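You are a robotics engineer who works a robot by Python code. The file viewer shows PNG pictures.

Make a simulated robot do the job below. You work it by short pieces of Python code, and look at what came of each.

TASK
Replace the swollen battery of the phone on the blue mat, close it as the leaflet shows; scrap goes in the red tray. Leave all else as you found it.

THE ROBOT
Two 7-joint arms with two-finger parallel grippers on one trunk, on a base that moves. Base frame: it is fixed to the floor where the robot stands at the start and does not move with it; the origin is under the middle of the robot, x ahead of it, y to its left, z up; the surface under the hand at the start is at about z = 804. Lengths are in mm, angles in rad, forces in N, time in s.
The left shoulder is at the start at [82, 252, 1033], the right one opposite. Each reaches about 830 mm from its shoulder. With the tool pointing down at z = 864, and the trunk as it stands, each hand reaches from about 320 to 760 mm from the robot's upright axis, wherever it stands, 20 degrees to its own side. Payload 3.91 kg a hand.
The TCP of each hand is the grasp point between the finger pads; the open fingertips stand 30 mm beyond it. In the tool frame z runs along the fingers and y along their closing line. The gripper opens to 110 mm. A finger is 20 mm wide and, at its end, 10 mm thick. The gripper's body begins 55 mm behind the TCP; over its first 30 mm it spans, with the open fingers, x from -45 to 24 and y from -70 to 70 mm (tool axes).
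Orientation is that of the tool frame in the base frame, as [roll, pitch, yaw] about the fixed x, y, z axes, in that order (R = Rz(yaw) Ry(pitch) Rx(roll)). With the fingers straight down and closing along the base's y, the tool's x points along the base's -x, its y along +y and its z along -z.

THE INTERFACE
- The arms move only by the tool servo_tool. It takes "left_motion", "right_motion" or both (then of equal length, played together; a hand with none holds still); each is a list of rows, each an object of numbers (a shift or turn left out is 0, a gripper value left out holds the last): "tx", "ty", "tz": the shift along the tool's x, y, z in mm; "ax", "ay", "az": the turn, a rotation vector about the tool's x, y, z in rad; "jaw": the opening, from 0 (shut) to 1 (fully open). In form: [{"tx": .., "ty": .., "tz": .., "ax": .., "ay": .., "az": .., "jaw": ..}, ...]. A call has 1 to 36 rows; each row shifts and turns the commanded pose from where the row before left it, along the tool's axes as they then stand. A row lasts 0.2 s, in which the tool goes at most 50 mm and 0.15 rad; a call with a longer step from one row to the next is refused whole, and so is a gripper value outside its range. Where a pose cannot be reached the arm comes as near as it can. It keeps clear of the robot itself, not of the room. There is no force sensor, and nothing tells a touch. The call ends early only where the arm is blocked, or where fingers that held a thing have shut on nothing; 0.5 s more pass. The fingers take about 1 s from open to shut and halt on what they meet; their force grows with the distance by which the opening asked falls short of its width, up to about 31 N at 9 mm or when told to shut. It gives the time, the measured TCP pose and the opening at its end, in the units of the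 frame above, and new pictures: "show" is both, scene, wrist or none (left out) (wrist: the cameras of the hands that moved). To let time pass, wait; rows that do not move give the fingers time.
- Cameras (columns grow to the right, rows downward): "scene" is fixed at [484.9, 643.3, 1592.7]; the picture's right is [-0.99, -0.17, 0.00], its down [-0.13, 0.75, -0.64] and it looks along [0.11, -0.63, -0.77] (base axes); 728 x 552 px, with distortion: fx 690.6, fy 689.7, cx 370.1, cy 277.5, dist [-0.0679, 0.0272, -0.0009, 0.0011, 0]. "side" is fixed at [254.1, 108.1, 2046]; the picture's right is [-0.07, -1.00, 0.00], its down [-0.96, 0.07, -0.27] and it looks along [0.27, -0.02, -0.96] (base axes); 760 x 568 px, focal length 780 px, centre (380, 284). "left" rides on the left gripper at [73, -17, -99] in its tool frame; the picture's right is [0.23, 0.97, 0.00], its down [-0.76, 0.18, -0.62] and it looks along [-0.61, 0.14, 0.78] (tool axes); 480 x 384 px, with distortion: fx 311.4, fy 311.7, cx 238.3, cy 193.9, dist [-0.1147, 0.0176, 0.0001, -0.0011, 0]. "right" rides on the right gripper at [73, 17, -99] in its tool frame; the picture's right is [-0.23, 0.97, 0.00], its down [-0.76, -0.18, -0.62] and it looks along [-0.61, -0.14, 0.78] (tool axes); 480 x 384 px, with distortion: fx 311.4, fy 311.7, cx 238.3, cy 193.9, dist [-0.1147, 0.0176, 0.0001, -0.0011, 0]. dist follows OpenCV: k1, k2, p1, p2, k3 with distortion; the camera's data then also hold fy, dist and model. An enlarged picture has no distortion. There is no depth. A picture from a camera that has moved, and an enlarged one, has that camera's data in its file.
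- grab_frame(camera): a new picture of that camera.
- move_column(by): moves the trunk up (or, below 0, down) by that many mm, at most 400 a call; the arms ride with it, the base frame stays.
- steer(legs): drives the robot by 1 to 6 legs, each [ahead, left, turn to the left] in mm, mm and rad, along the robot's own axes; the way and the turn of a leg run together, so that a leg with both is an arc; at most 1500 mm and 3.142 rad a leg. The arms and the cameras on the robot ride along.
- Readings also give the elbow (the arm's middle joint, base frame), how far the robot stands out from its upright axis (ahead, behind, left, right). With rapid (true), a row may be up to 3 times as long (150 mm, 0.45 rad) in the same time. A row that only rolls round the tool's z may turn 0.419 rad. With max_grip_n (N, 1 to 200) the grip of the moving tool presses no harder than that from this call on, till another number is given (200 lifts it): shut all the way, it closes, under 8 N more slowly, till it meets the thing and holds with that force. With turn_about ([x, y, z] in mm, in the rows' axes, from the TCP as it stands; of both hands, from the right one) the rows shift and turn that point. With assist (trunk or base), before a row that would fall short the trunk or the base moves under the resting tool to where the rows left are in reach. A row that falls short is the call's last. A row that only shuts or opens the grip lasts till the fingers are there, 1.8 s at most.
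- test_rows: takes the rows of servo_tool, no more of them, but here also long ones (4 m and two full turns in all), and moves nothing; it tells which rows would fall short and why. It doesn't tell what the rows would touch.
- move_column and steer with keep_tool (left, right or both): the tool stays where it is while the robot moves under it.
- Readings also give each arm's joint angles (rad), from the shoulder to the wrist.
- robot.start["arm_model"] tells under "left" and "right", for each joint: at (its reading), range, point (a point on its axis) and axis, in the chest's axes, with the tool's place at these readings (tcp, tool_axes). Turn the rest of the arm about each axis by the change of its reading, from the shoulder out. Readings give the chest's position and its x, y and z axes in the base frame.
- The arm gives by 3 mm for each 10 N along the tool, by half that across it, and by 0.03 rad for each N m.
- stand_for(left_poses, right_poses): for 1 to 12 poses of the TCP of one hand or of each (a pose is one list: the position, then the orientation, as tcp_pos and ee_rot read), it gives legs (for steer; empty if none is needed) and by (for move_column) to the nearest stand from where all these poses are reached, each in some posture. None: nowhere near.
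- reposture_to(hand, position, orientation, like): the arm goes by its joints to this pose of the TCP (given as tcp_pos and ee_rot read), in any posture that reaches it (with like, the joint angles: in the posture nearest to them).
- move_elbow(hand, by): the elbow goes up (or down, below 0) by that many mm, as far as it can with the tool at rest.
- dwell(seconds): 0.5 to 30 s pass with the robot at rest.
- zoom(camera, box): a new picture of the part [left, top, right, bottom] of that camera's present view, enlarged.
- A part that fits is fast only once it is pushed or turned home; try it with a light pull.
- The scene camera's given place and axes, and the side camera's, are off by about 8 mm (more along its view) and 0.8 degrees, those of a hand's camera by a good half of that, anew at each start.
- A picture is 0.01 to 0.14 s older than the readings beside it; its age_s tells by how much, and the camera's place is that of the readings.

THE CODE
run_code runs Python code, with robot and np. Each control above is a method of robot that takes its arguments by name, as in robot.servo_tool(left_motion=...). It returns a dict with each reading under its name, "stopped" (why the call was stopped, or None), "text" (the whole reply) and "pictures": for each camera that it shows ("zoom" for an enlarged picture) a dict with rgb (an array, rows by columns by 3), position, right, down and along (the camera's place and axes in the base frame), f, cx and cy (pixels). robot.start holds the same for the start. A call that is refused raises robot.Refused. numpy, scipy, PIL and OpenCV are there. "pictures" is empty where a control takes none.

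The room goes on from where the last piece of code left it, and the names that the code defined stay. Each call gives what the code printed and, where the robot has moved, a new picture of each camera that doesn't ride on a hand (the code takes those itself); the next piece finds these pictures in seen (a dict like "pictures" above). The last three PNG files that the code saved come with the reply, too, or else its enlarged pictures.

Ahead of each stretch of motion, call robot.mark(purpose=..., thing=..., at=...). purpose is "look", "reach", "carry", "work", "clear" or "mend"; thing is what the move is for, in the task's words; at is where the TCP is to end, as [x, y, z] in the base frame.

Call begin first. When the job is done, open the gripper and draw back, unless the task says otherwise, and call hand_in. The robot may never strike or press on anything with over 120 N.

Request:
begin()

```text
The code runs in /workdir/runs/start0.
time_s: 0.0
left_tcp_pos: [427.4, 437.4, 1048.6]
left_ee_rot: [-3.141, -0.001, -3.14]
left_opening: 109.9
left_joint angles: [0.354, 2.021, 0.539, 1.812, 2.065, -1.709, 0.452]
left_elbow: [145.5, 545.8, 1178.2]
right_tcp_pos: [499.2, 0.6, 1040.0]
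right_ee_rot: [3.14, 0.0, -3.141]
right_opening: 110.1
right_joint angles: [2.32, 0.117, -1.171, 1.415, -1.47, 2.004, -1.789]
right_elbow: [408.3, -262.8, 1098.3]
trunk travel left (down, up): [-294.0, 220.0]
robot x, y, heading: [0.1, -1.8, 0.001]
stands out: [543.0, 316.0, 622.0, 335.0]
chest position: [64.5, 0.8, 1044.4]
chest axes: [[0.8299, 0.0, -0.5578], [0.0, 1.0, 0.0], [0.5578, 0.0, 0.8299]]
at 0 s; pictures: scene, side
```

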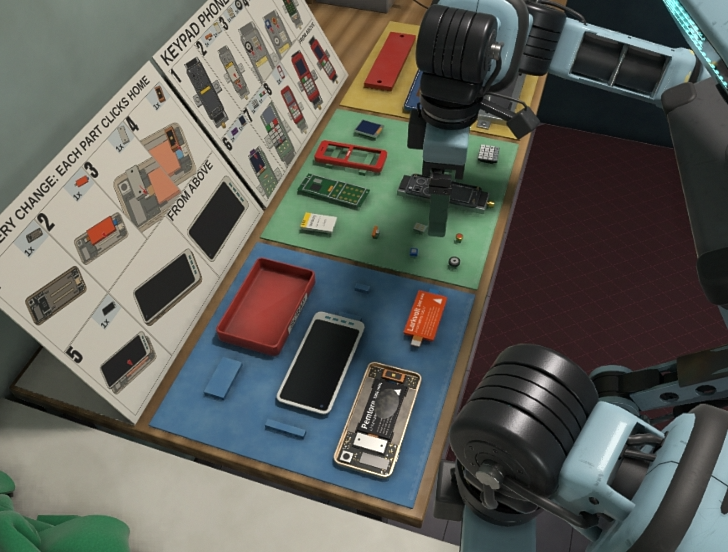

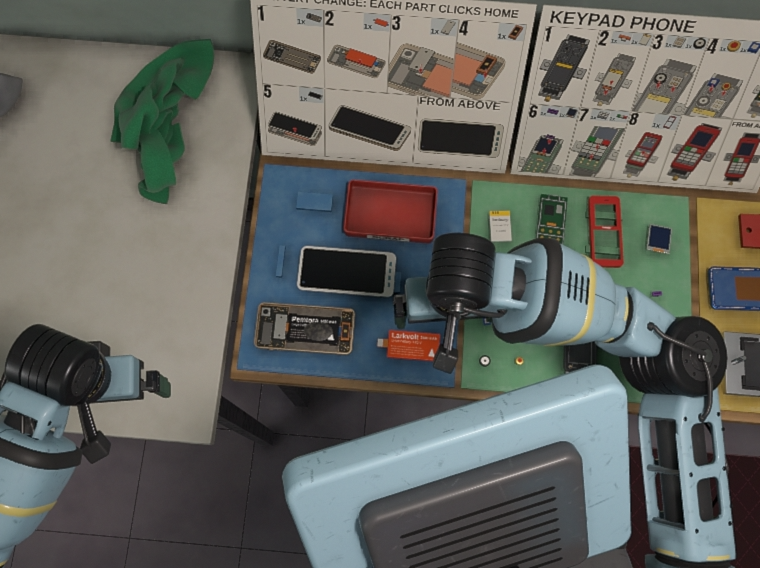

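```python
print(robot.start.keys())
print(robot.start['text'])
from PIL import Image
def save(p,name):
    Image.fromarray(p['rgb']).save(name)
def zm(cam,box,name):
    r=robot.zoom(camera=cam,box=box)
    p=r['pictures']['zoom']
    save(p,name)
    return p
a=zm('side',[250,0,540,175],'a.png')
b=zm('scene',[0,60,270,430],'b.png')
c=zm('side',[240,230,460,390],'c.png')
print({k:v for k,v in a.items() if k!='rgb'},a['rgb'].shape)
```

```text
dict_keys(['stopped', 'text', 'time_s', 'left_tcp_pos', 'left_ee_rot', 'left_opening', 'left_joint angles', 'left_elbow', 'right_tcp_pos', 'right_ee_rot', 'right_opening', 'right_joint angles', 'right_elbow', 'trunk travel left (down, up)', 'robot x, y, heading', 'stands out', 'chest position', 'chest axes', 'pictures', 'arm_model'])
time_s: 0.0
left_tcp_pos: [427.4, 437.4, 1048.6]
left_ee_rot: [-3.141, -0.001, -3.14]
left_opening: 109.9
left_joint angles: [0.354, 2.021, 0.539, 1.812, 2.065, -1.709, 0.452]
left_elbow: [145.5, 545.8, 1178.2]
right_tcp_pos: [499.2, 0.6, 1040.0]
right_ee_rot: [3.14, 0.0, -3.141]
right_opening: 110.1
right_joint angles: [2.32, 0.117, -1.171, 1.415, -1.47, 2.004, -1.789]
right_elbow: [408.3, -262.8, 1098.3]
trunk travel left (down, up): [-294.0, 220.0]
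robot x, y, heading: [0.1, -1.8, 0.001]
stands out: [543.0, 316.0, 622.0, 335.0]
chest position: [64.5, 0.8, 1044.4]
chest axes: [[0.8299, 0.0, -0.5578], [0.0, 1.0, 0.0], [0.5578, 0.0, 0.8299]]
{'position': array([ 254.1,  108.1, 2046. ]), 'right': array([-0.0744, -0.9972,  0.    ]), 'down': array([-0.96  ,  0.0716, -0.2707]), 'along': array([ 0.2699, -0.0201, -0.9627]), 'f': 2044.9, 'cx': 340.7, 'cy': 744.3, 'age_s': 0.119} (568, 760, 3)
at 0 s; pictures: a.png, b.png, c.png
```

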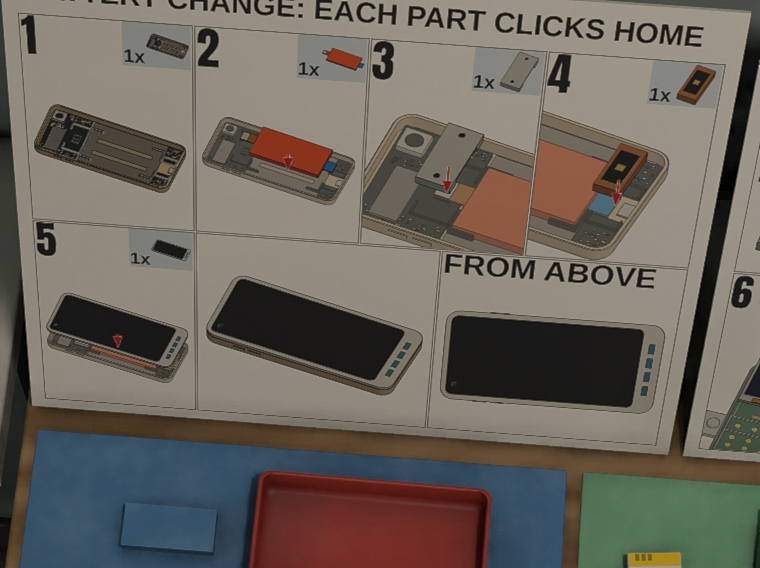

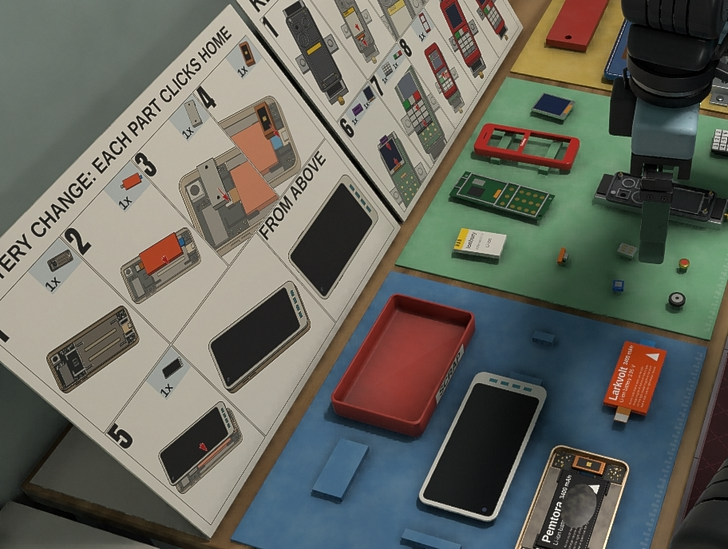

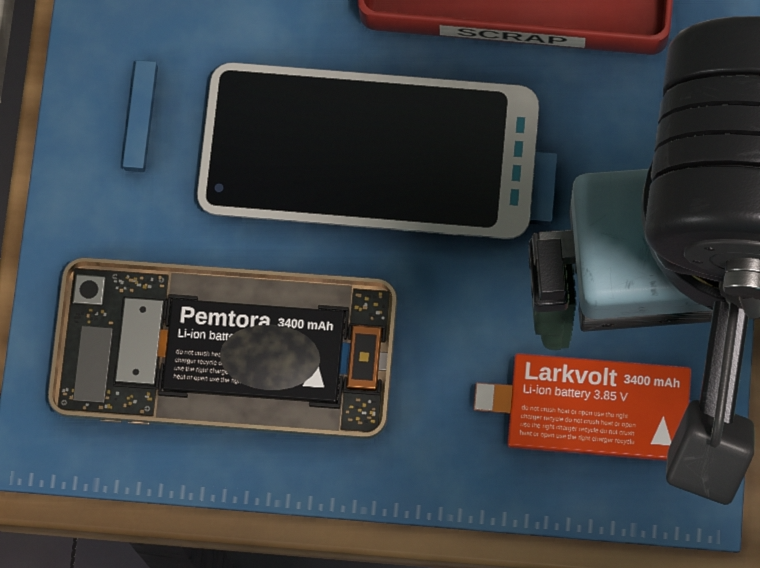

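```python
a=zm('side',[255,5,390,100],'a.png')
b=zm('side',[385,10,530,105],'b.png')
c=zm('side',[255,80,420,165],'c.png')
```

```text
at 0 s; pictures: a.png, b.png, c.png
```

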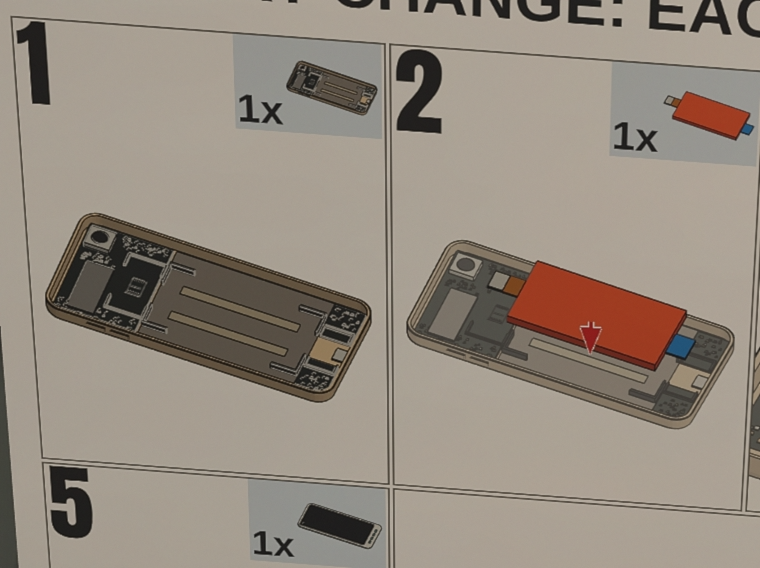

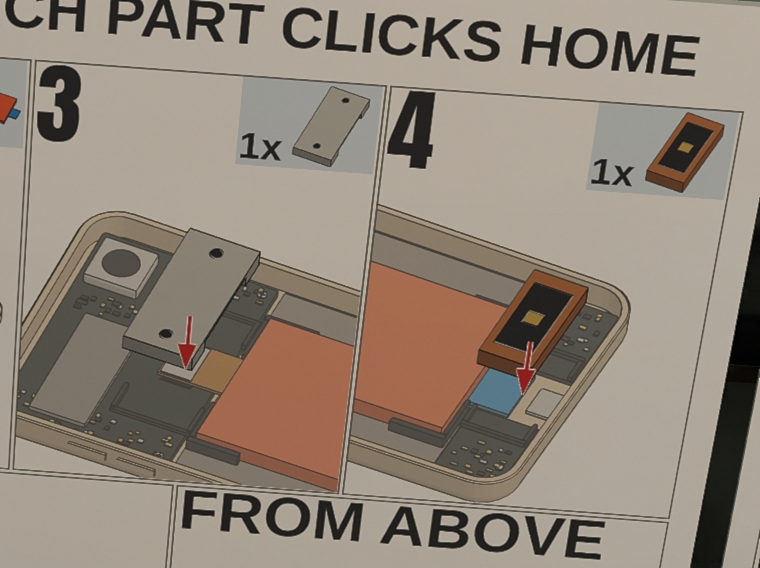

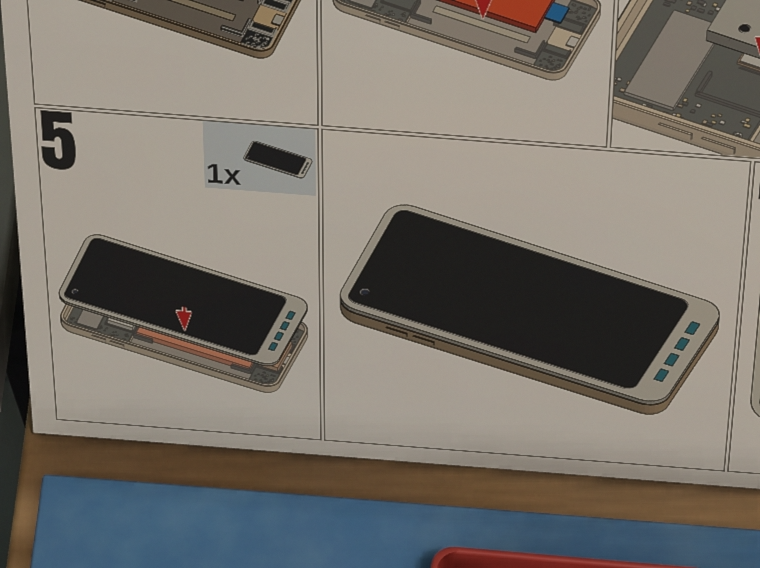

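```python
a=zm('side',[245,285,365,375],'a.png')
b=zm('scene',[320,355,450,485],'b.png')
c=zm('scene',[340,270,460,360],'c.png')
```

```text
at 0 s; pictures: a.png, b.png, c.png
```

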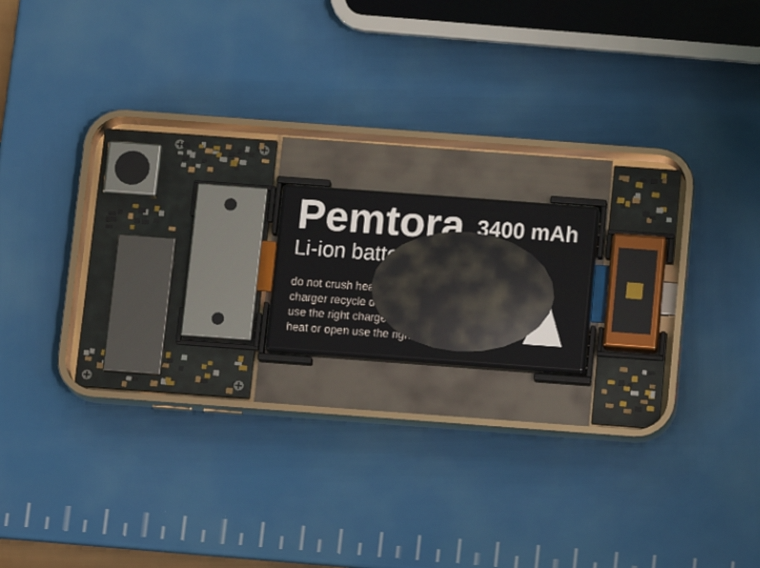

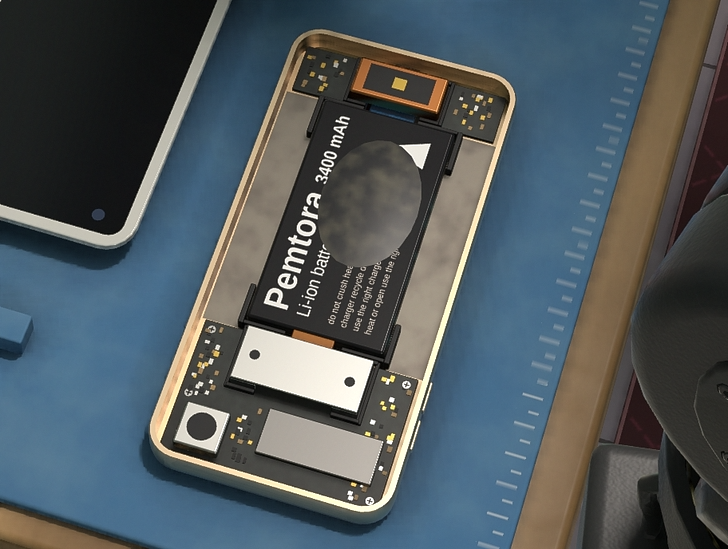

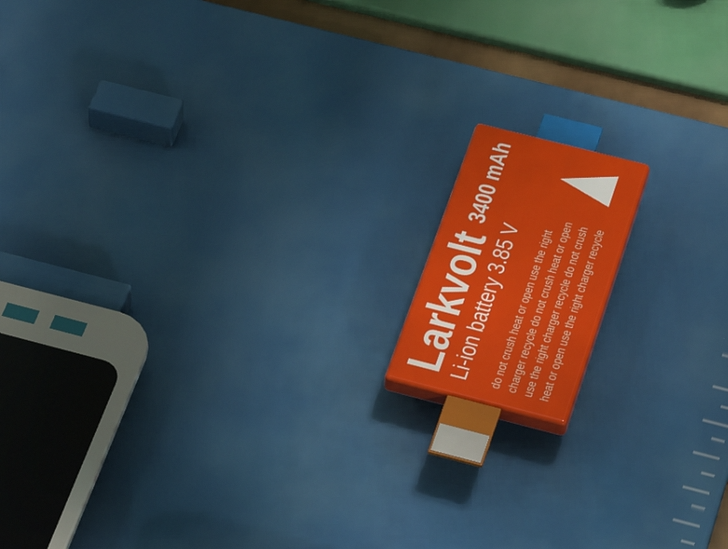

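```python
def gf(cam,name=None):
    r=robot.grab_frame(camera=cam)
    p=r['pictures'][cam]
    if name: save(p,name)
    return p
L0=gf('left','a.png');R0=gf('right','b.png')
for p in (L0,R0,robot.start['pictures']['scene'],robot.start['pictures']['side']):
    print({k:v for k,v in p.items() if k!='rgb'})
print(robot.start['arm_model'])
c=zm('scene',[190,250,380,450],'c.png')
```

```text
{'position': array([ 353.8,  420.1, 1149. ]), 'right': array([-0.228 ,  0.9737, -0.0012]), 'down': array([0.7612, 0.179 , 0.6233]), 'along': array([ 0.6072,  0.1412, -0.7819]), 'f': 311.4, 'cx': 238.3, 'cy': 193.9, 'fy': 311.7, 'dist': array([-1.147e-01,  1.760e-02,  1.000e-04, -1.100e-03,  0.000e+00]), 'model': 'radial', 'age_s': 0.129}
{'position': array([ 424. ,   18.8, 1138. ]), 'right': array([2.280e-01, 9.737e-01, 9.000e-04]), 'down': array([ 0.7608, -0.1788,  0.6239]), 'along': array([ 0.6076, -0.1415, -0.7815]), 'f': 311.4, 'cx': 238.3, 'cy': 193.9, 'fy': 311.7, 'dist': array([-1.147e-01,  1.760e-02,  1.000e-04, -1.100e-03,  0.000e+00]), 'model': 'radial', 'age_s': 0.12}
{'position': array([ 484.9,  643.3, 1592.7]), 'right': array([-0.9853, -0.1707,  0.    ]), 'down': array([-0.1306,  0.7539, -0.6439]), 'along': array([ 0.1099, -0.6345, -0.7651]), 'f': 690.6, 'cx': 370.1, 'cy': 277.5, 'fy': 689.7, 'dist': array([-0.0679,  0.0272, -0.0009,  0.0011,  0.    ]), 'model': 'radial', 'age_s': 0.101}
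{'position': array([ 254.1,  108.1, 2046. ]), 'right': array([-0.0744, -0.9972,  0.    ]), 'down': array([-0.96  ,  0.0716, -0.2707]), 'along': array([ 0.2699, -0.0201, -0.9627]), 'f': 780.3, 'cx': 380.0, 'cy': 284.0, 'age_s': 0.119}
{'left': {'at': [0.35378, 2.02161, 0.53878, 1.81148, 2.06507, -1.70938, 0.45187], 'range': [[-1.15192, 2.96706], [-0.40143, 2.56563], [-2.56563, 2.56563], [0.03491, 2.51327], [-2.86234, 2.86234], [-2.00713, 2.00713], [-3.00197, 3.00197]], 'point': [[20.0, 182.0, 0.0], [20.0, 252.0, 0.0], [4.9, 341.9, 40.8], [-10.9, 544.8, 157.9], [54.5, 527.0, 235.2], [192.9, 436.8, 363.1], [223.6, 436.9, 317.5]], 'axis': [[0.0, -1.0, 0.0], [0.938, 0.0, 0.3465], [0.151, -0.9001, -0.4087], [0.749, 0.374, -0.547], [-0.6626, 0.4317, -0.6121], [-0.3616, -0.9, -0.2433], [-0.5581, -0.0001, 0.8298]], 'slides': [False, False, False, False, False, False, False], 'tcp': [298.9, 436.9, 205.4], 'tool_axes': [[-0.8298, -0.0008, -0.5581], [-0.0007, 1.0, -0.0004], [0.5581, 0.0001, -0.8298]]}, 'right': {'at': [2.31989, 0.11641, -1.17164, 1.41616, -1.46992, 2.00399, -1.78844], 'range': [[-1.15192, 2.96706], [-0.40143, 2.56563], [-2.56563, 2.56563], [0.03491, 2.51327], [-2.86234, 2.86234], [-2.00713, 2.00713], [-3.00197, 3.00197]], 'point': [[20.0, -182.0, 0.0], [20.0, -252.0, 0.0], [92.6, -263.6, 67.5], [256.5, -263.2, 235.8], [271.8, -183.8, 299.2], [256.8, 1.4, 394.8], [287.5, 1.4, 349.2]], 'axis': [[0.0, -1.0, 0.0], [0.681, 0.0, -0.7323], [0.7273, -0.1162, 0.6764], [-0.6606, -0.3861, 0.6439], [-0.072, 0.8863, 0.4575], [-0.81, 0.2157, -0.5453], [0.5585, 0.0, -0.8295]], 'slides': [False, False, False, False, False, False, False], 'tcp': [362.9, 1.4, 237.2], 'tool_axes': [[-0.8295, -0.0002, -0.5585], [-0.0002, 1.0, -0.0001], [0.5585, 0.0, -0.8295]]}}
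at 0 s; pictures: a.png, b.png, c.png
```

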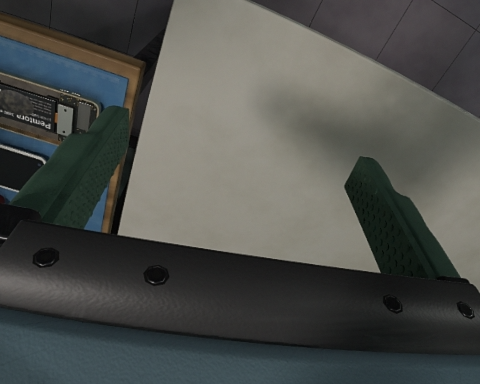

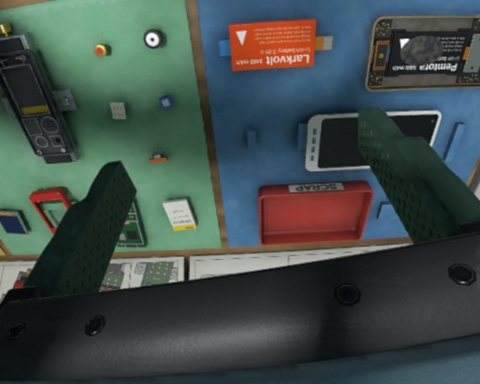

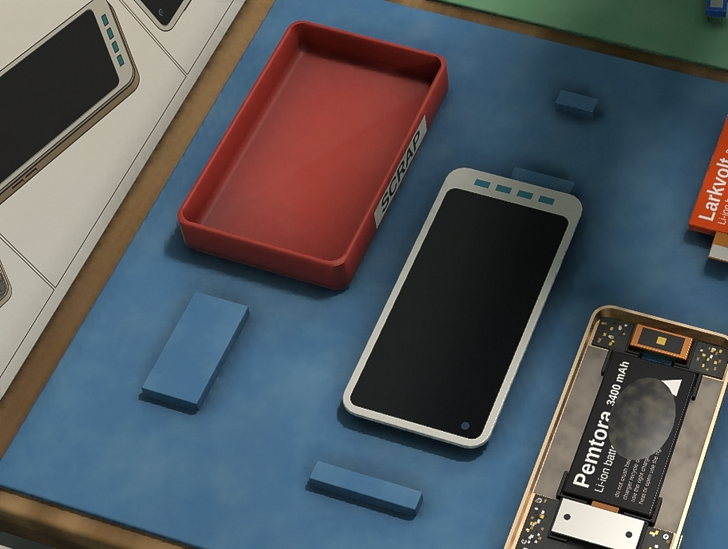

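```python
import cv2
from scipy.spatial.transform import Rotation as Rot
from scipy.optimize import least_squares
np.set_printoptions(precision=2,suppress=True,linewidth=150)
def Rcam(p):
    M=np.array([p['right'],p['down'],p['along']],float).T
    u,s,vt=np.linalg.svd(M); return u@vt
def ray(p,uv):
    fy=p.get('fy',p['f'])
    if p.get('dist') is not None:
        K=np.array([[p['f'],0,p['cx']],[0,fy,p['cy']],[0,0,1]])
        x,y=cv2.undistortPointsIter(np.array([[uv]],float),K,np.array(p['dist'],float),None,None,(3,50,1e-9))[0,0]
    else: x,y=(uv[0]-p['cx'])/p['f'],(uv[1]-p['cy'])/fy
    d=Rcam(p)@np.array([x,y,1.]); return np.array(p['position'],float),d/np.linalg.norm(d)
def proj(p,X):
    X=np.atleast_2d(np.array(X,float)); c=(X-p['position'])@Rcam(p)
    fy=p.get('fy',p['f'])
    K=np.array([[p['f'],0,p['cx']],[0,fy,p['cy']],[0,0,1]])
    d=np.array(p['dist'],float) if p.get('dist') is not None else np.zeros(5)
    return cv2.projectPoints(c,np.zeros(3),np.zeros(3),K,d)[0].reshape(-1,2)
def onz(p,uv,z):
    o,d=ray(p,uv); return o+d*(z-o[2])/d[2]
def tri(*obs):
    A=np.zeros((3,3));b=np.zeros(3);rs=[]
    for p,uv in obs:
        o,d=ray(p,uv);M=np.eye(3)-np.outer(d,d);A+=M;b+=M@o;rs.append((o,M))
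    X=np.linalg.solve(A,b)
    return X,np.array([np.linalg.norm(M@(X-o)) for o,M in rs])
Z={}
Z['side_ph']=zm('side',[245,285,365,375],'x.png')
Z['scene_ph']=zm('scene',[320,355,450,485],'x.png')
Z['r_ph']=zm('right',[360,5,480,101],'a.png')
Z['l_ph']=zm('left',[0,65,110,153],'b.png')
Z['r_bat']=zm('right',[215,0,335,96],'c.png')
for k in Z: print(k,{kk:v for kk,v in Z[k].items() if kk!='rgb'},Z[k]['rgb'].shape)
print(tri((Z['side_ph'],(230.5,204)),(Z['scene_ph'],(254.5,354.5))))
print(tri((Z['side_ph'],(217.5,318)),(Z['scene_ph'],(349.5,381.5))))
print(tri((Z['side_ph'],(634.5,291)),(Z['scene_ph'],(399.5,84))))
```

```text
side_ph {'position': array([ 254.1,  108.1, 2046. ]), 'right': array([-0.07, -1.  ,  0.  ]), 'down': array([-0.96,  0.07, -0.27]), 'along': array([ 0.27, -0.02, -0.96]), 'f': 4924.5, 'cx': 853.3, 'cy': -6.3, 'age_s': 0.119} (568, 760, 3)
scene_ph {'position': array([ 484.9,  643.3, 1592.7]), 'right': array([-0.99, -0.17,  0.  ]), 'down': array([-0.13,  0.75, -0.64]), 'along': array([ 0.11, -0.63, -0.77]), 'f': 2882.2, 'cx': 301.5, 'cy': -324.5, 'age_s': 0.101} (549, 728, 3)
r_ph {'position': array([ 424. ,   18.8, 1138. ]), 'right': array([0.23, 0.97, 0.  ]), 'down': array([ 0.76, -0.18,  0.62]), 'along': array([ 0.61, -0.14, -0.78]), 'f': 1002.9, 'cx': -404.2, 'cy': 690.5, 'age_s': 0.12} (384, 480, 3)
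l_ph {'position': array([ 353.8,  420.1, 1149. ]), 'right': array([-0.23,  0.97, -0.  ]), 'down': array([0.76, 0.18, 0.62]), 'along': array([ 0.61,  0.14, -0.78]), 'f': 1150.0, 'cx': 963.7, 'cy': 529.7, 'age_s': 0.129} (384, 480, 3)
r_bat {'position': array([ 424. ,   18.8, 1138. ]), 'right': array([0.23, 0.97, 0.  ]), 'down': array([ 0.76, -0.18,  0.62]), 'along': array([ 0.61, -0.14, -0.78]), 'f': 1121.0, 'cx': 98.5, 'cy': 740.4, 'age_s': 0.12} (384, 480, 3)
(array([564.55, 247.79, 791.79]), array([3.61, 3.61]))
(array([534.47, 252.14, 792.59]), array([3.89, 3.89]))
(array([535.03, 143.78, 788.29]), array([4.39, 4.39]))
at 0 s; pictures: a.png, b.png, c.png
```

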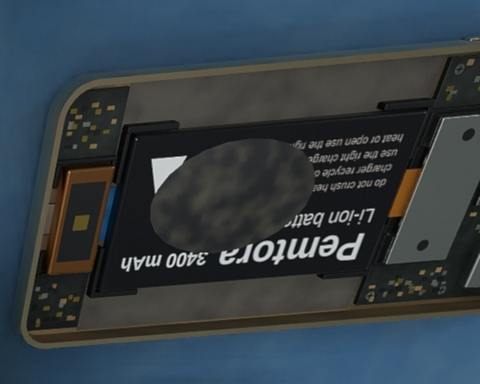

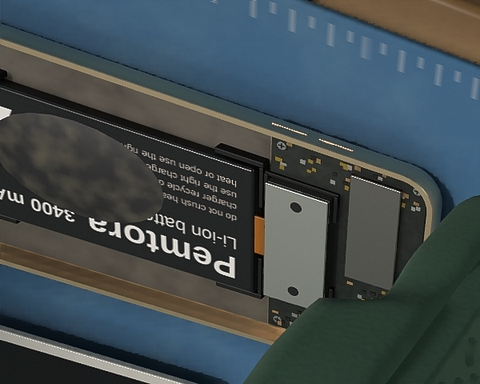

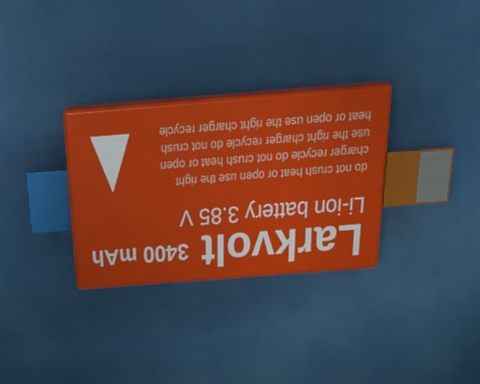

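```python
Z['r_f1']=zm('right',[70,145,170,225],'a.png')
Z['r_f2']=zm('right',[335,95,435,175],'b.png')
Z['sc_f']=zm('scene',[380,130,510,245],'c.png')
```

```text
at 0 s; pictures: a.png, b.png, c.png
```

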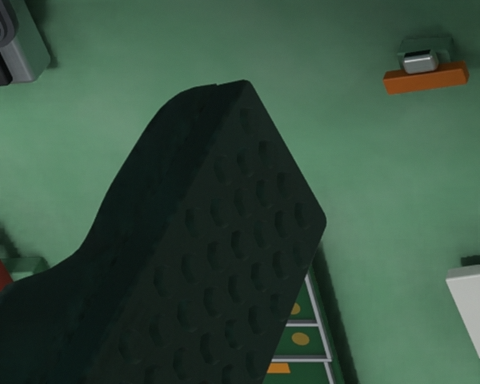

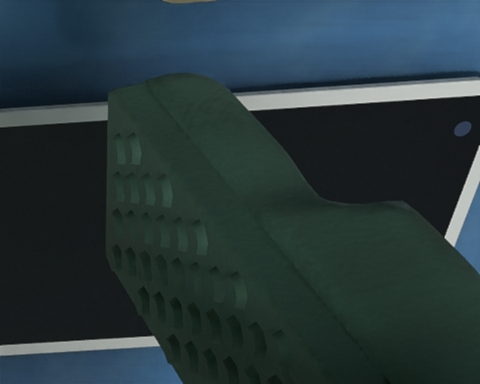

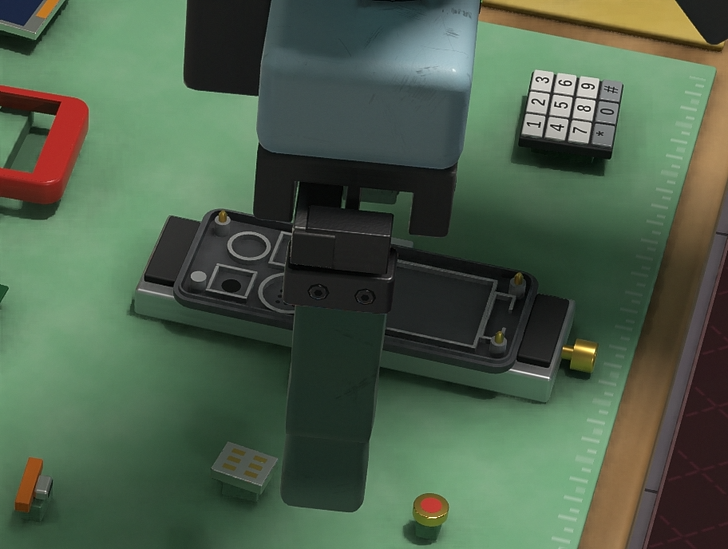

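```python
Z['l_f1']=zm('left',[60,95,160,175],'a.png')
Z['l_f2']=zm('left',[325,145,425,225],'b.png')
Z['sd_lf']=zm('side',[70,330,200,430],'c.png')
```

```text
at 0 s; pictures: a.png, b.png, c.png
```

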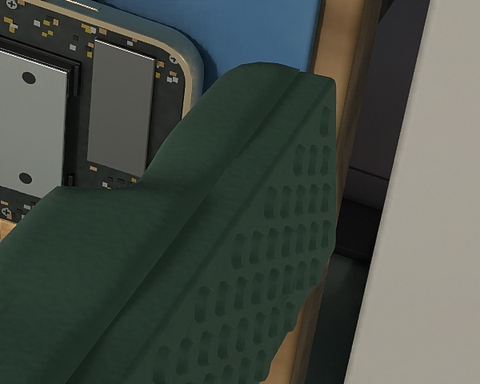

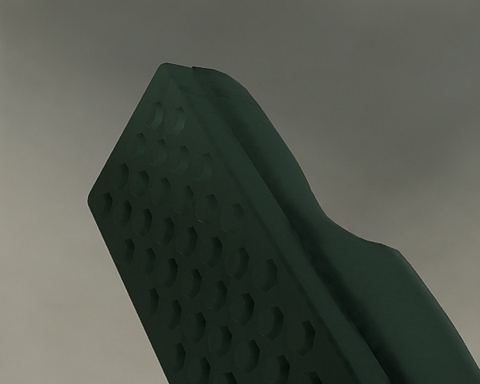

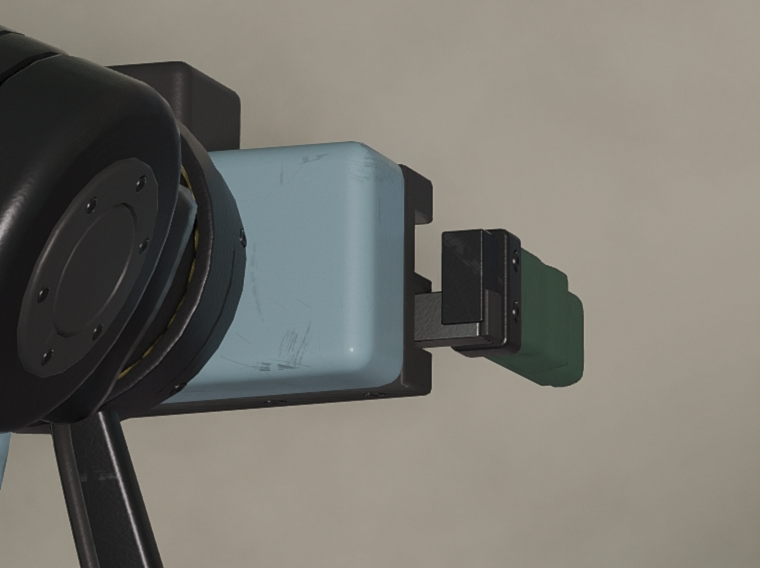

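```python
S=robot.start
def Rt(rpy): return Rot.from_euler('xyz',rpy).as_matrix()
for h,ks in (('right',['r_f1','r_f2']),('left',['l_f1','l_f2'])):
    P=np.array(S[h+'_tcp_pos']);R=Rt(S[h+'_ee_rot'])
    p=Z[ks[0]]
    print(h,'cam in tool',R.T@(p['position']-P));print(np.round(R.T@Rcam(p),4).tolist())
    for k,sy in zip(ks,(-1,1)):
        print(k,proj(Z[k],[P+R@np.array([sx*10,sy*55,30]) for sx in (1,-1)]).tolist())
r=robot.grab_frame(camera='right');print(r.keys());print(r['text'])
print(S['right_tcp_pos'],S['right_ee_rot'])
import os;print(os.listdir('.'))
```

```text
right cam in tool [ 75.19  18.4  -97.97]
[[-0.2286, -0.7607, -0.6075], [0.9735, -0.1782, -0.1431], [0.0006, -0.6242, 0.7813]]
r_f1 [[259.70352858462945, 72.023007306886], [339.292721955528, 216.57033356990826]]
r_f2 [[83.09842520780694, 92.79712338558494], [83.04776181730853, 261.9753417240111]]
left cam in tool [  73.73  -17.24 -100.32]
[[0.2264, -0.7608, -0.6082], [0.974, 0.1774, 0.1407], [0.0009, -0.6242, 0.7812]]
l_f1 [[308.3099743626816, 61.01193294999274], [308.93036890345, 236.4427249955456]]
l_f2 [[124.71616604760891, 50.18510447955478], [48.11257291869322, 192.65562368583926]]
dict_keys(['stopped', 'text', 'taken', 'pictures'])
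taken
[499.2, 0.6, 1040.0] [3.14, 0.0, -3.141]
['now.json', '.link', '.new', 'a.png', '.mark', 'c.png', '.shown', 'printed.txt', 'pics', 'x.png', 'b.png']
at 0 s; pictures: none, as the robot has not moved
```

```python
Z['side_scr']=zm('side',[270,225,410,315],'a.png')
Z['scene_scr']=zm('scene',[250,300,400,445],'b.png')
Z['side_bat']=zm('side',[360,300,490,395],'c.png')
Z['scene_bat']=zm('scene',[340,270,460,360],'x.png')
```

```text
at 0 s; pictures: b.png, c.png, x.png
```

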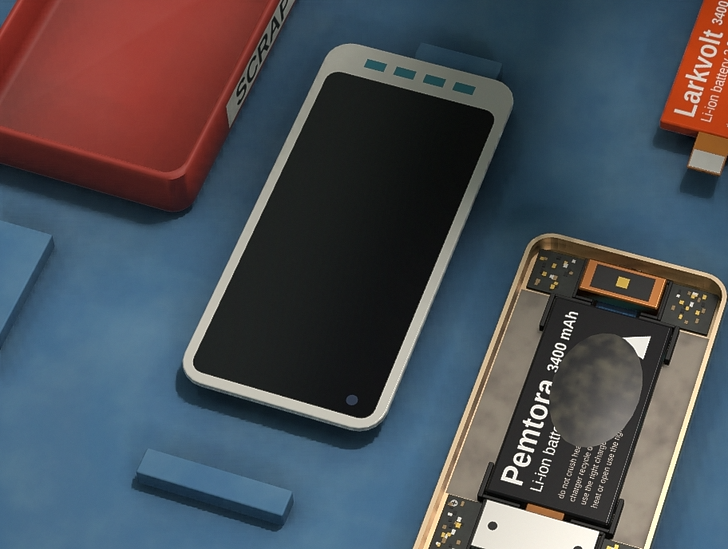

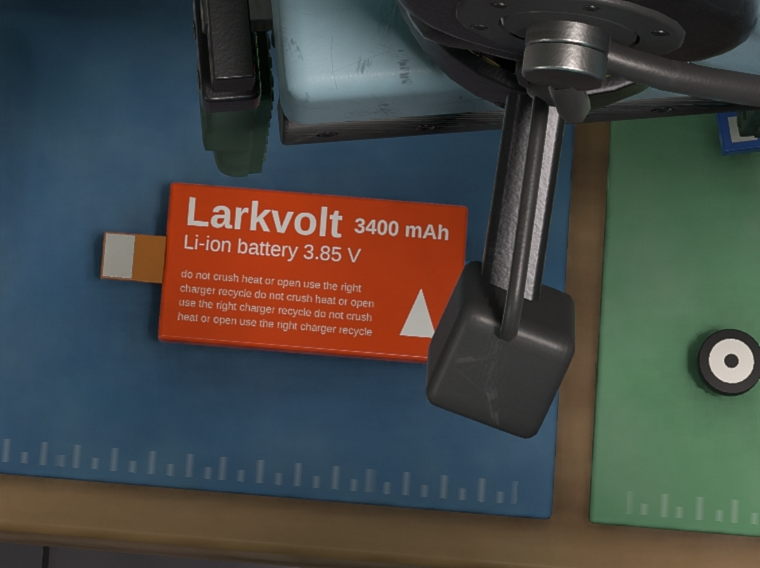

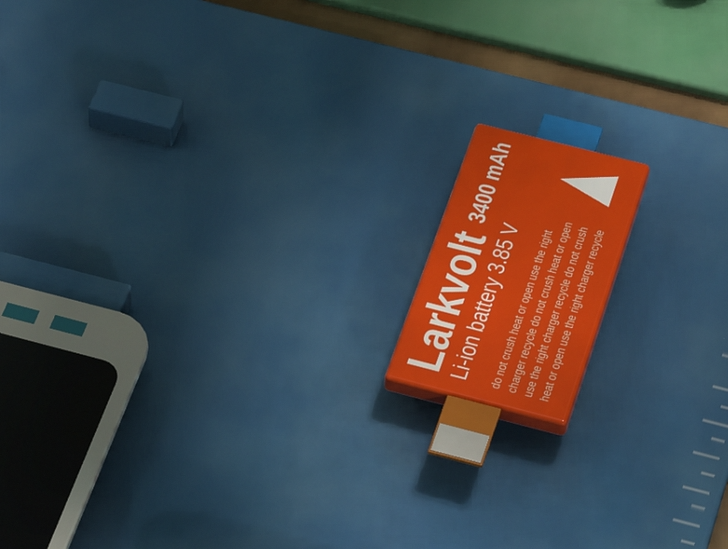

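```python
Z['r_scr']=zm('right',[235,100,345,188],'a.png')
Z['r_grn']=zm('right',[80,20,190,125],'b.png')
Z['side_grn']=zm('side',[460,310,585,400],'c.png')
```

```text
at 0 s; pictures: a.png, b.png, c.png
```

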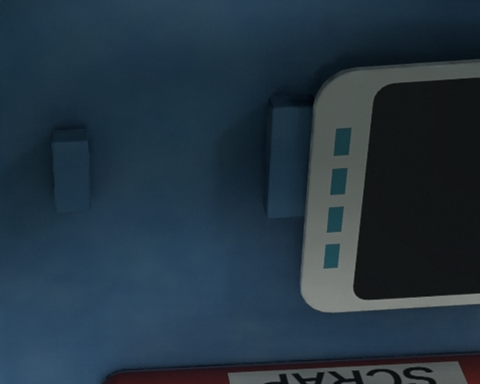

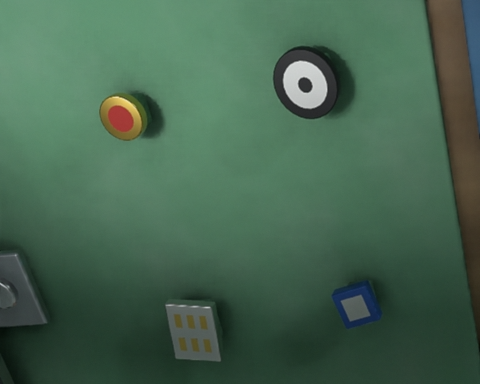

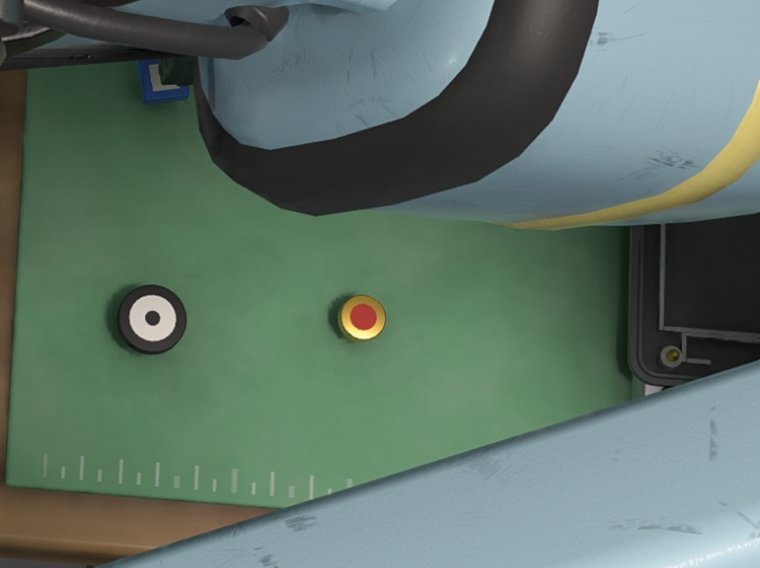

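```python
Z['scene_sh']=zm('scene',[335,420,405,473],'a.png')
Z['scene_sp']=zm('scene',[360,355,430,408],'b.png')
Z['scene_grn']=zm('scene',[360,200,480,290],'c.png')
```

```text
at 0 s; pictures: a.png, b.png, c.png
```

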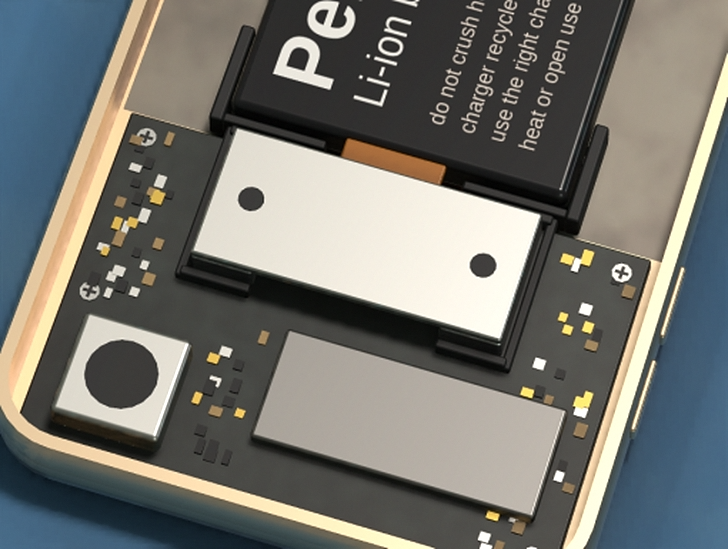

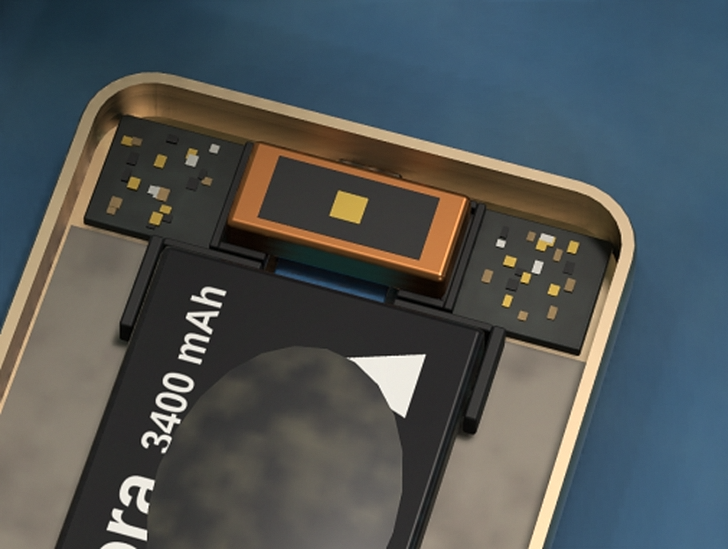

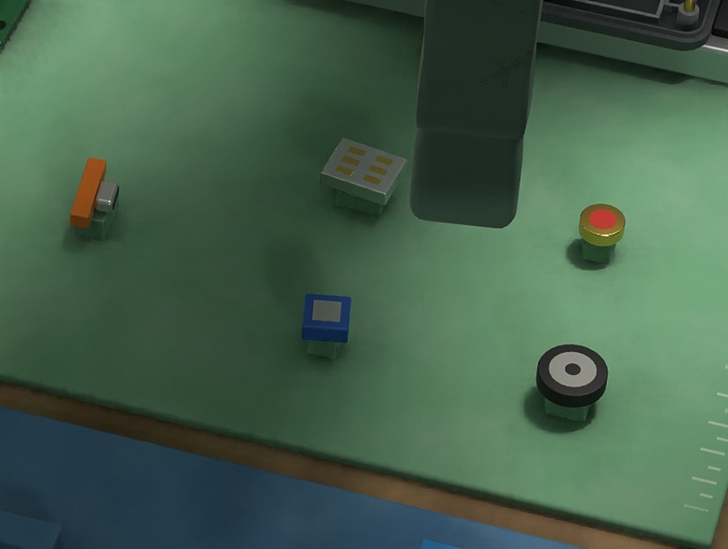

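```python
def blob(p,uv,r=12,verbose=False):
    im=p['rgb'].astype(float);u,v=int(round(uv[0])),int(round(uv[1]))
    x0,y0=max(u-r,0),max(v-r,0);sub=im[y0:v+r+1,x0:u+r+1]
    c=np.median(im[v-1:v+2,u-1:u+2].reshape(-1,3),0)
    border=np.concatenate([sub[0],sub[-1],sub[:,0],sub[:,-1]]);bg=np.median(border,0)
    t=((sub-bg)@(c-bg))/((c-bg)@(c-bg))
    n,lab=cv2.connectedComponents((t>0.5).astype(np.uint8),connectivity=4)
    m=(lab==lab[v-y0,u-x0]).astype(np.uint8)
    md=cv2.dilate(m,np.ones((3,3),np.uint8));me=cv2.erode(m,np.ones((3,3),np.uint8))
    w=np.clip(t,0,1)*md;w[me>0]=1
    yy,xx=np.mgrid[:w.shape[0],:w.shape[1]]
    out=np.array([(w*xx).sum()/w.sum()+x0,(w*yy).sum()/w.sum()+y0])
    if verbose or np.linalg.norm(out-uv)>2: print('blob',uv,out,w.sum())
    return out
def camof(k):
    return {'side':'side','sd':'side','scene':'scene','sc':'scene','r':'right','l':'left'}[k.split('_')[0].rstrip('0123456789')]
OBS=[]  # (zoomkey, point, uv, sigma)
def ob(k,name,uv,r=None,s=None):
    uv=np.array(uv,float)
    if r: uv=blob(Z[k],uv,r)
    OBS.append((k,name,uv,s or (0.4 if r else 1.0)))
ob('side_ph','shA',(230.5,204),10);ob('side_ph','shB',(217.5,318),10);ob('side_ph','spk',(634.5,291),13);ob('side_ph','lens',(132,168),21)
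ob('scene_sh','shA',(251,199),20);ob('scene_sh','shB',(483,265),20);ob('scene_sp','spk',(348,207),24);ob('scene_sh','lens',(122,374),42)
ob('r_ph','shA',(423,245),10);ob('r_ph','shB',(469,135),10);ob('r_ph','spk',(81,222),12)
ob('l_ph','shA',(293,291),9);ob('l_ph','shB',(296,207),9)
ob('side_ph','scrN',(238.5,385));ob('scene_sh','scrN',(621.5,272),s=1.5);ob('r_ph','scrN',(459,69));ob('l_ph','scrN',(282,146))
ob('side_ph','scrF',(264.5,149.5));ob('scene_sh','scrF',(147,136.5),s=1.5);ob('r_ph','scrF',(370,297));ob('l_ph','scrF',(277.5,318.5))
ob('side_ph','otri',(560,347));ob('scene_sp','otri',(426,353.5),s=1.5);ob('r_ph','otri',(150,157.5))
ob('side_grn','g1',(152.5,318),12);ob('side_grn','g2',(363,316.5),16)
ob('scene_grn','g1',(573,369),11);ob('scene_grn','g2',(602,219))
ob('r_grn','g1',(305,85),12);ob('r_grn','g2',(120.5,118))
ob('scene_grn','g3',(326.5,311),16);ob('r_grn','g3',(355,308),16)
ob('side_bat','ntA',(421,289));ob('scene_bat','ntA',(560,178.5));ob('r_bat','ntA',(112.5,193))
ob('side_bat','ntB',(399.5,335.5));ob('scene_bat','ntB',(609,207.5));ob('r_bat','ntB',(130,133.5))
ob('scene_bat','ntC',(619,176.5));ob('r_bat','ntC',(89.5,137))
ob('side_bat','ncon',(118,256));ob('scene_bat','ncon',(459.5,443.5));ob('r_bat','ncon',(433.5,176.5))
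for i,(a_,b_) in enumerate((((375,65),(331.5,256)),((404.5,73),(335,219)),((434,81),(339,181)),((464,89),(343,141)))):
    ob('scene_scr','key%d'%i,a_,13);ob('r_scr','key%d'%i,b_,17)
ob('scene_scr','dot',(352,400),10)
save(Z['side_scr'],'a.png')
```

```text
at 0 s; pictures: a.png
```

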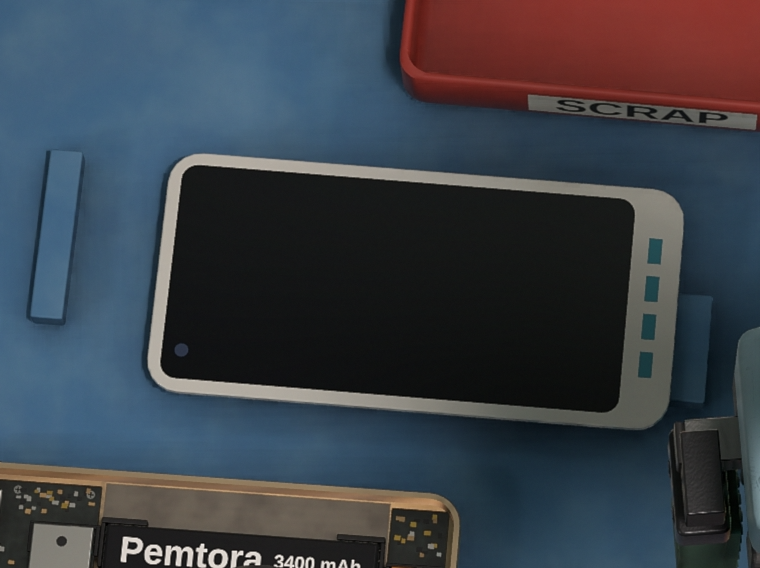

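```python
for i,a_ in enumerate(((655,251),(651.5,289),(648.5,327),(645.5,365))): ob('side_scr','key%d'%i,a_,17)
ob('side_scr','dot',(181,350),11)
ST={}  # zoomkey -> (state id)
STATES={0:S}
for k in Z: ST[k]=0
FOBS=[] # finger corners: (zoomkey, tool point, uv)
for k,sy,a_,b_ in (('r_f1',-1,(248.5,78),(328,222)),('r_f2',1,(108,91),(106.5,259)),('l_f1',-1,(336,77),(335.5,253)),('l_f2',1,(163,60),(86.5,202))):
    FOBS.append((k,(1,sy,110.),np.array(a_,float)));FOBS.append((k,(-1,sy,110.),np.array(b_,float)))
CAMS=['side','scene','right','left']
MNT={'right':(np.array([73,17,-99.]),Rt(S['right_ee_rot']).T@Rcam(R0)),'left':(np.array([73,-17,-99.]),Rt(S['left_ee_rot']).T@Rcam(L0))}
def toolpose(k,src='tcp'):
    h=camof(k);s=STATES[ST[k]]
    if src=='tcp': return np.array(s[h+'_tcp_pos'],float),Rt(s[h+'_ee_rot'])
    p=Z[k];R=Rcam(p)@MNT[h][1].T
    return p['position']-R@MNT[h][0],R
def rv(v): return cv2.Rodrigues(np.array(v,float))[0]
def pp(p,o,Rc,X):
    c=(np.asarray(X)-o)@Rc
    return np.stack([p['f']*c[...,0]/c[...,2]+p['cx'],p['f']*c[...,1]/c[...,2]+p['cy']],-1)
def BA(src='tcp',sp=0.4,sr=0.001,verbose=True):
    global CAL,PT,VC,FW,SRC
    SRC=src
    from collections import Counter
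    cnt=Counter(o[1] for o in OBS);obs=[o for o in OBS if cnt[o[1]]>1]
    names=sorted({o[1] for o in obs})
    views=sorted({(camof(o[0]),ST[o[0]]) for o in obs if camof(o[0]) in MNT})
    X0=[tri(*[(Z[o[0]],o[2]) for o in obs if o[1]==n])[0] for n in names]
    keys=sorted({o[0] for o in obs})
    base={k:(toolpose(k,src) if camof(k) in MNT else (Z[k]['position'],Rcam(Z[k]))) for k in keys}
    grp={k:([names.index(o[1]) for o in obs if o[0]==k],np.array([o[2] for o in obs if o[0]==k]),np.array([o[3] for o in obs if o[0]==k])) for k in keys}
    nv=len(views)
    def unpack(x):
        return {c:x[6*i:6*i+6] for i,c in enumerate(CAMS)},{v:x[27+6*i:33+6*i] for i,v in enumerate(views)},x[27+6*nv:].reshape(-1,3),x[24:27]
    def res(x,det=False):
        cal,vc,X,fw=unpack(x);r=[];D={}
        for k in keys:
            c=camof(k);d=cal[c];P,R=base[k]
            if c in MNT:
                v=vc[(c,ST[k])];P=P+v[:3];R=rv(v[3:]/1000)@R
                o=P+R@(MNT[c][0]+d[:3]);Rc=R@MNT[c][1]@rv(d[3:]/1000)
            else: o=P+d[:3];Rc=R@rv(d[3:]/1000)
            ii,uv,s=grp[k];e=pp(Z[k],o,Rc,X[ii])-uv;r.append((e/s[:,None]).ravel());D[k]=([names[i] for i in ii],e)
        for k,(sx,sy,op),uv in FOBS:
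            c=camof(k);d=cal[c]
            e=pp(Z[k],MNT[c][0]+d[:3],MNT[c][1]@rv(d[3:]/1000),np.array([sx*(10+fw[0]),sy*(op/2+fw[1]),30.]))-uv
            r.append(e/1.5);D[(k,sx,sy)]=('f',e)
        for c in CAMS:
            r.append(cal[c]/(np.array([3,3,3,5,5,5.]) if c in MNT else np.array([7,7,10,9,9,9.])))
        for v in views: r.append(vc[v]/np.array([sp]*3+[sr*1000]*3))
        r.append(fw/0.4)
        return D if det else np.concatenate(r)
    x0=np.concatenate([np.zeros(27+6*nv),np.ravel(X0)])
    sol=least_squares(res,x0,loss='soft_l1',f_scale=2.5)
    CAL,VC,X,FW=unpack(sol.x);PT=dict(zip(names,X))
    cov=np.linalg.inv(sol.jac.T@sol.jac);sd=np.sqrt(np.diag(cov))
    print('cost',sol.cost,'nres',len(sol.fun),'FW',FW)
    if verbose:
        for i,c in enumerate(CAMS): print(c,CAL[c],sd[6*i:6*i+6])
        for v in VC: print(v,VC[v])
        for i,n in enumerate(names): print(n,PT[n],sd[27+6*nv+3*i:30+6*nv+3*i])
        for k,(n,e) in res(sol.x,True).items():
            if np.abs(e).max()>1.5: print(k,n,np.round(e,1).tolist())
def cal(p,c,state=None,sid=None):
    q=dict(p);d=CAL[c]
    if c in MNT:
        if SRC=='tcp': P,R=np.array(state[c+'_tcp_pos'],float),Rt(state[c+'_ee_rot'])
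        else: R=Rcam(p)@MNT[c][1].T;P=p['position']-R@MNT[c][0]
        if (c,sid) in VC: v=VC[(c,sid)];P=P+v[:3];R=rv(v[3:]/1000)@R
        o=P+R@(MNT[c][0]+d[:3]);Rc=R@MNT[c][1]@rv(d[3:]/1000);q['P']=P;q['R']=R
    else: o=p['position']+d[:3];Rc=Rcam(p)@rv(d[3:]/1000)
    q['position']=o;q['right'],q['down'],q['along']=Rc.T
    return q
def C(k): return cal(Z[k],camof(k),STATES[ST[k]],ST[k])
BA('tcp',sp=1.0)
```

```text
cost 19.698101724323426 nres 169 FW [-0.2   0.23 -0.  ]
side [ 7.36 -1.87 -2.72  2.41 -0.62  0.82] [5.13 4.89 4.31 4.37 4.01 1.78]
scene [ 2.99  7.28 13.32 11.12 10.2  12.54] [4.12 3.39 3.78 3.88 4.19 3.17]
right [ 0.81 -0.23  5.15 -3.22  4.22  1.92] [0.65 0.58 0.89 3.37 3.41 1.48]
left [ 0.03 -3.35  0.45  3.   -3.14  6.83] [0.7  0.67 0.94 3.93 3.79 1.65]
('left', 0) [-0.08 -0.27  0.29 -0.15  0.03  0.1 ]
('right', 0) [-0.12  0.16 -0.39  0.1  -0.16  0.07]
dot [622.19 206.14 813.87] [1.57 1.13 2.11]
g1 [470.15 -76.08 815.47] [1.23 1.37 2.06]
g2 [ 466.52 -131.25  814.68] [1.27 1.55 2.17]
g3 [534.31 -86.43 815.64] [1.34 1.45 2.04]
key0 [642.57  61.1  813.4 ] [1.59 1.18 2.03]
key1 [630.7   63.   813.43] [1.55 1.17 2.01]
key2 [618.86  64.89 813.46] [1.52 1.15 2.  ]
key3 [607.04  66.77 813.49] [1.48 1.14 1.99]
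lens [577.95 269.89 810.68] [1.48 1.19 2.16]
ncon [511.59  88.15 815.95] [1.26 1.06 1.97]
ntA [496.34   6.28 815.9 ] [1.24 1.18 2.  ]
ntB [483.82  13.51 816.03] [1.22 1.16 2.  ]
ntC [482.35   3.5  816.  ] [1.22 1.18 2.01]
otri [522.74 162.31 809.88] [1.3  1.05 2.03]
scrF [580.97 236.06 807.01] [1.48 1.15 2.15]
scrN [519.71 245.31 806.99] [1.33 1.14 2.12]
shA [566.11 244.87 811.7 ] [1.43 1.14 2.11]
shB [536.46 249.35 811.76] [1.36 1.14 2.1 ]
spk [535.6  142.81 811.82] [1.31 1.04 1.99]
r_ph ['shA', 'shB', 'spk', 'scrN', 'scrF', 'otri'] [[0.0, 0.0], [-0.0, 0.1], [0.1, 0.0], [-0.0, 0.0], [-0.3, -1.6], [0.9, 0.5]]
('l_f1', -1, -1) f [-0.0, -2.4]
at 0 s; pictures: none, as the robot has not moved
```

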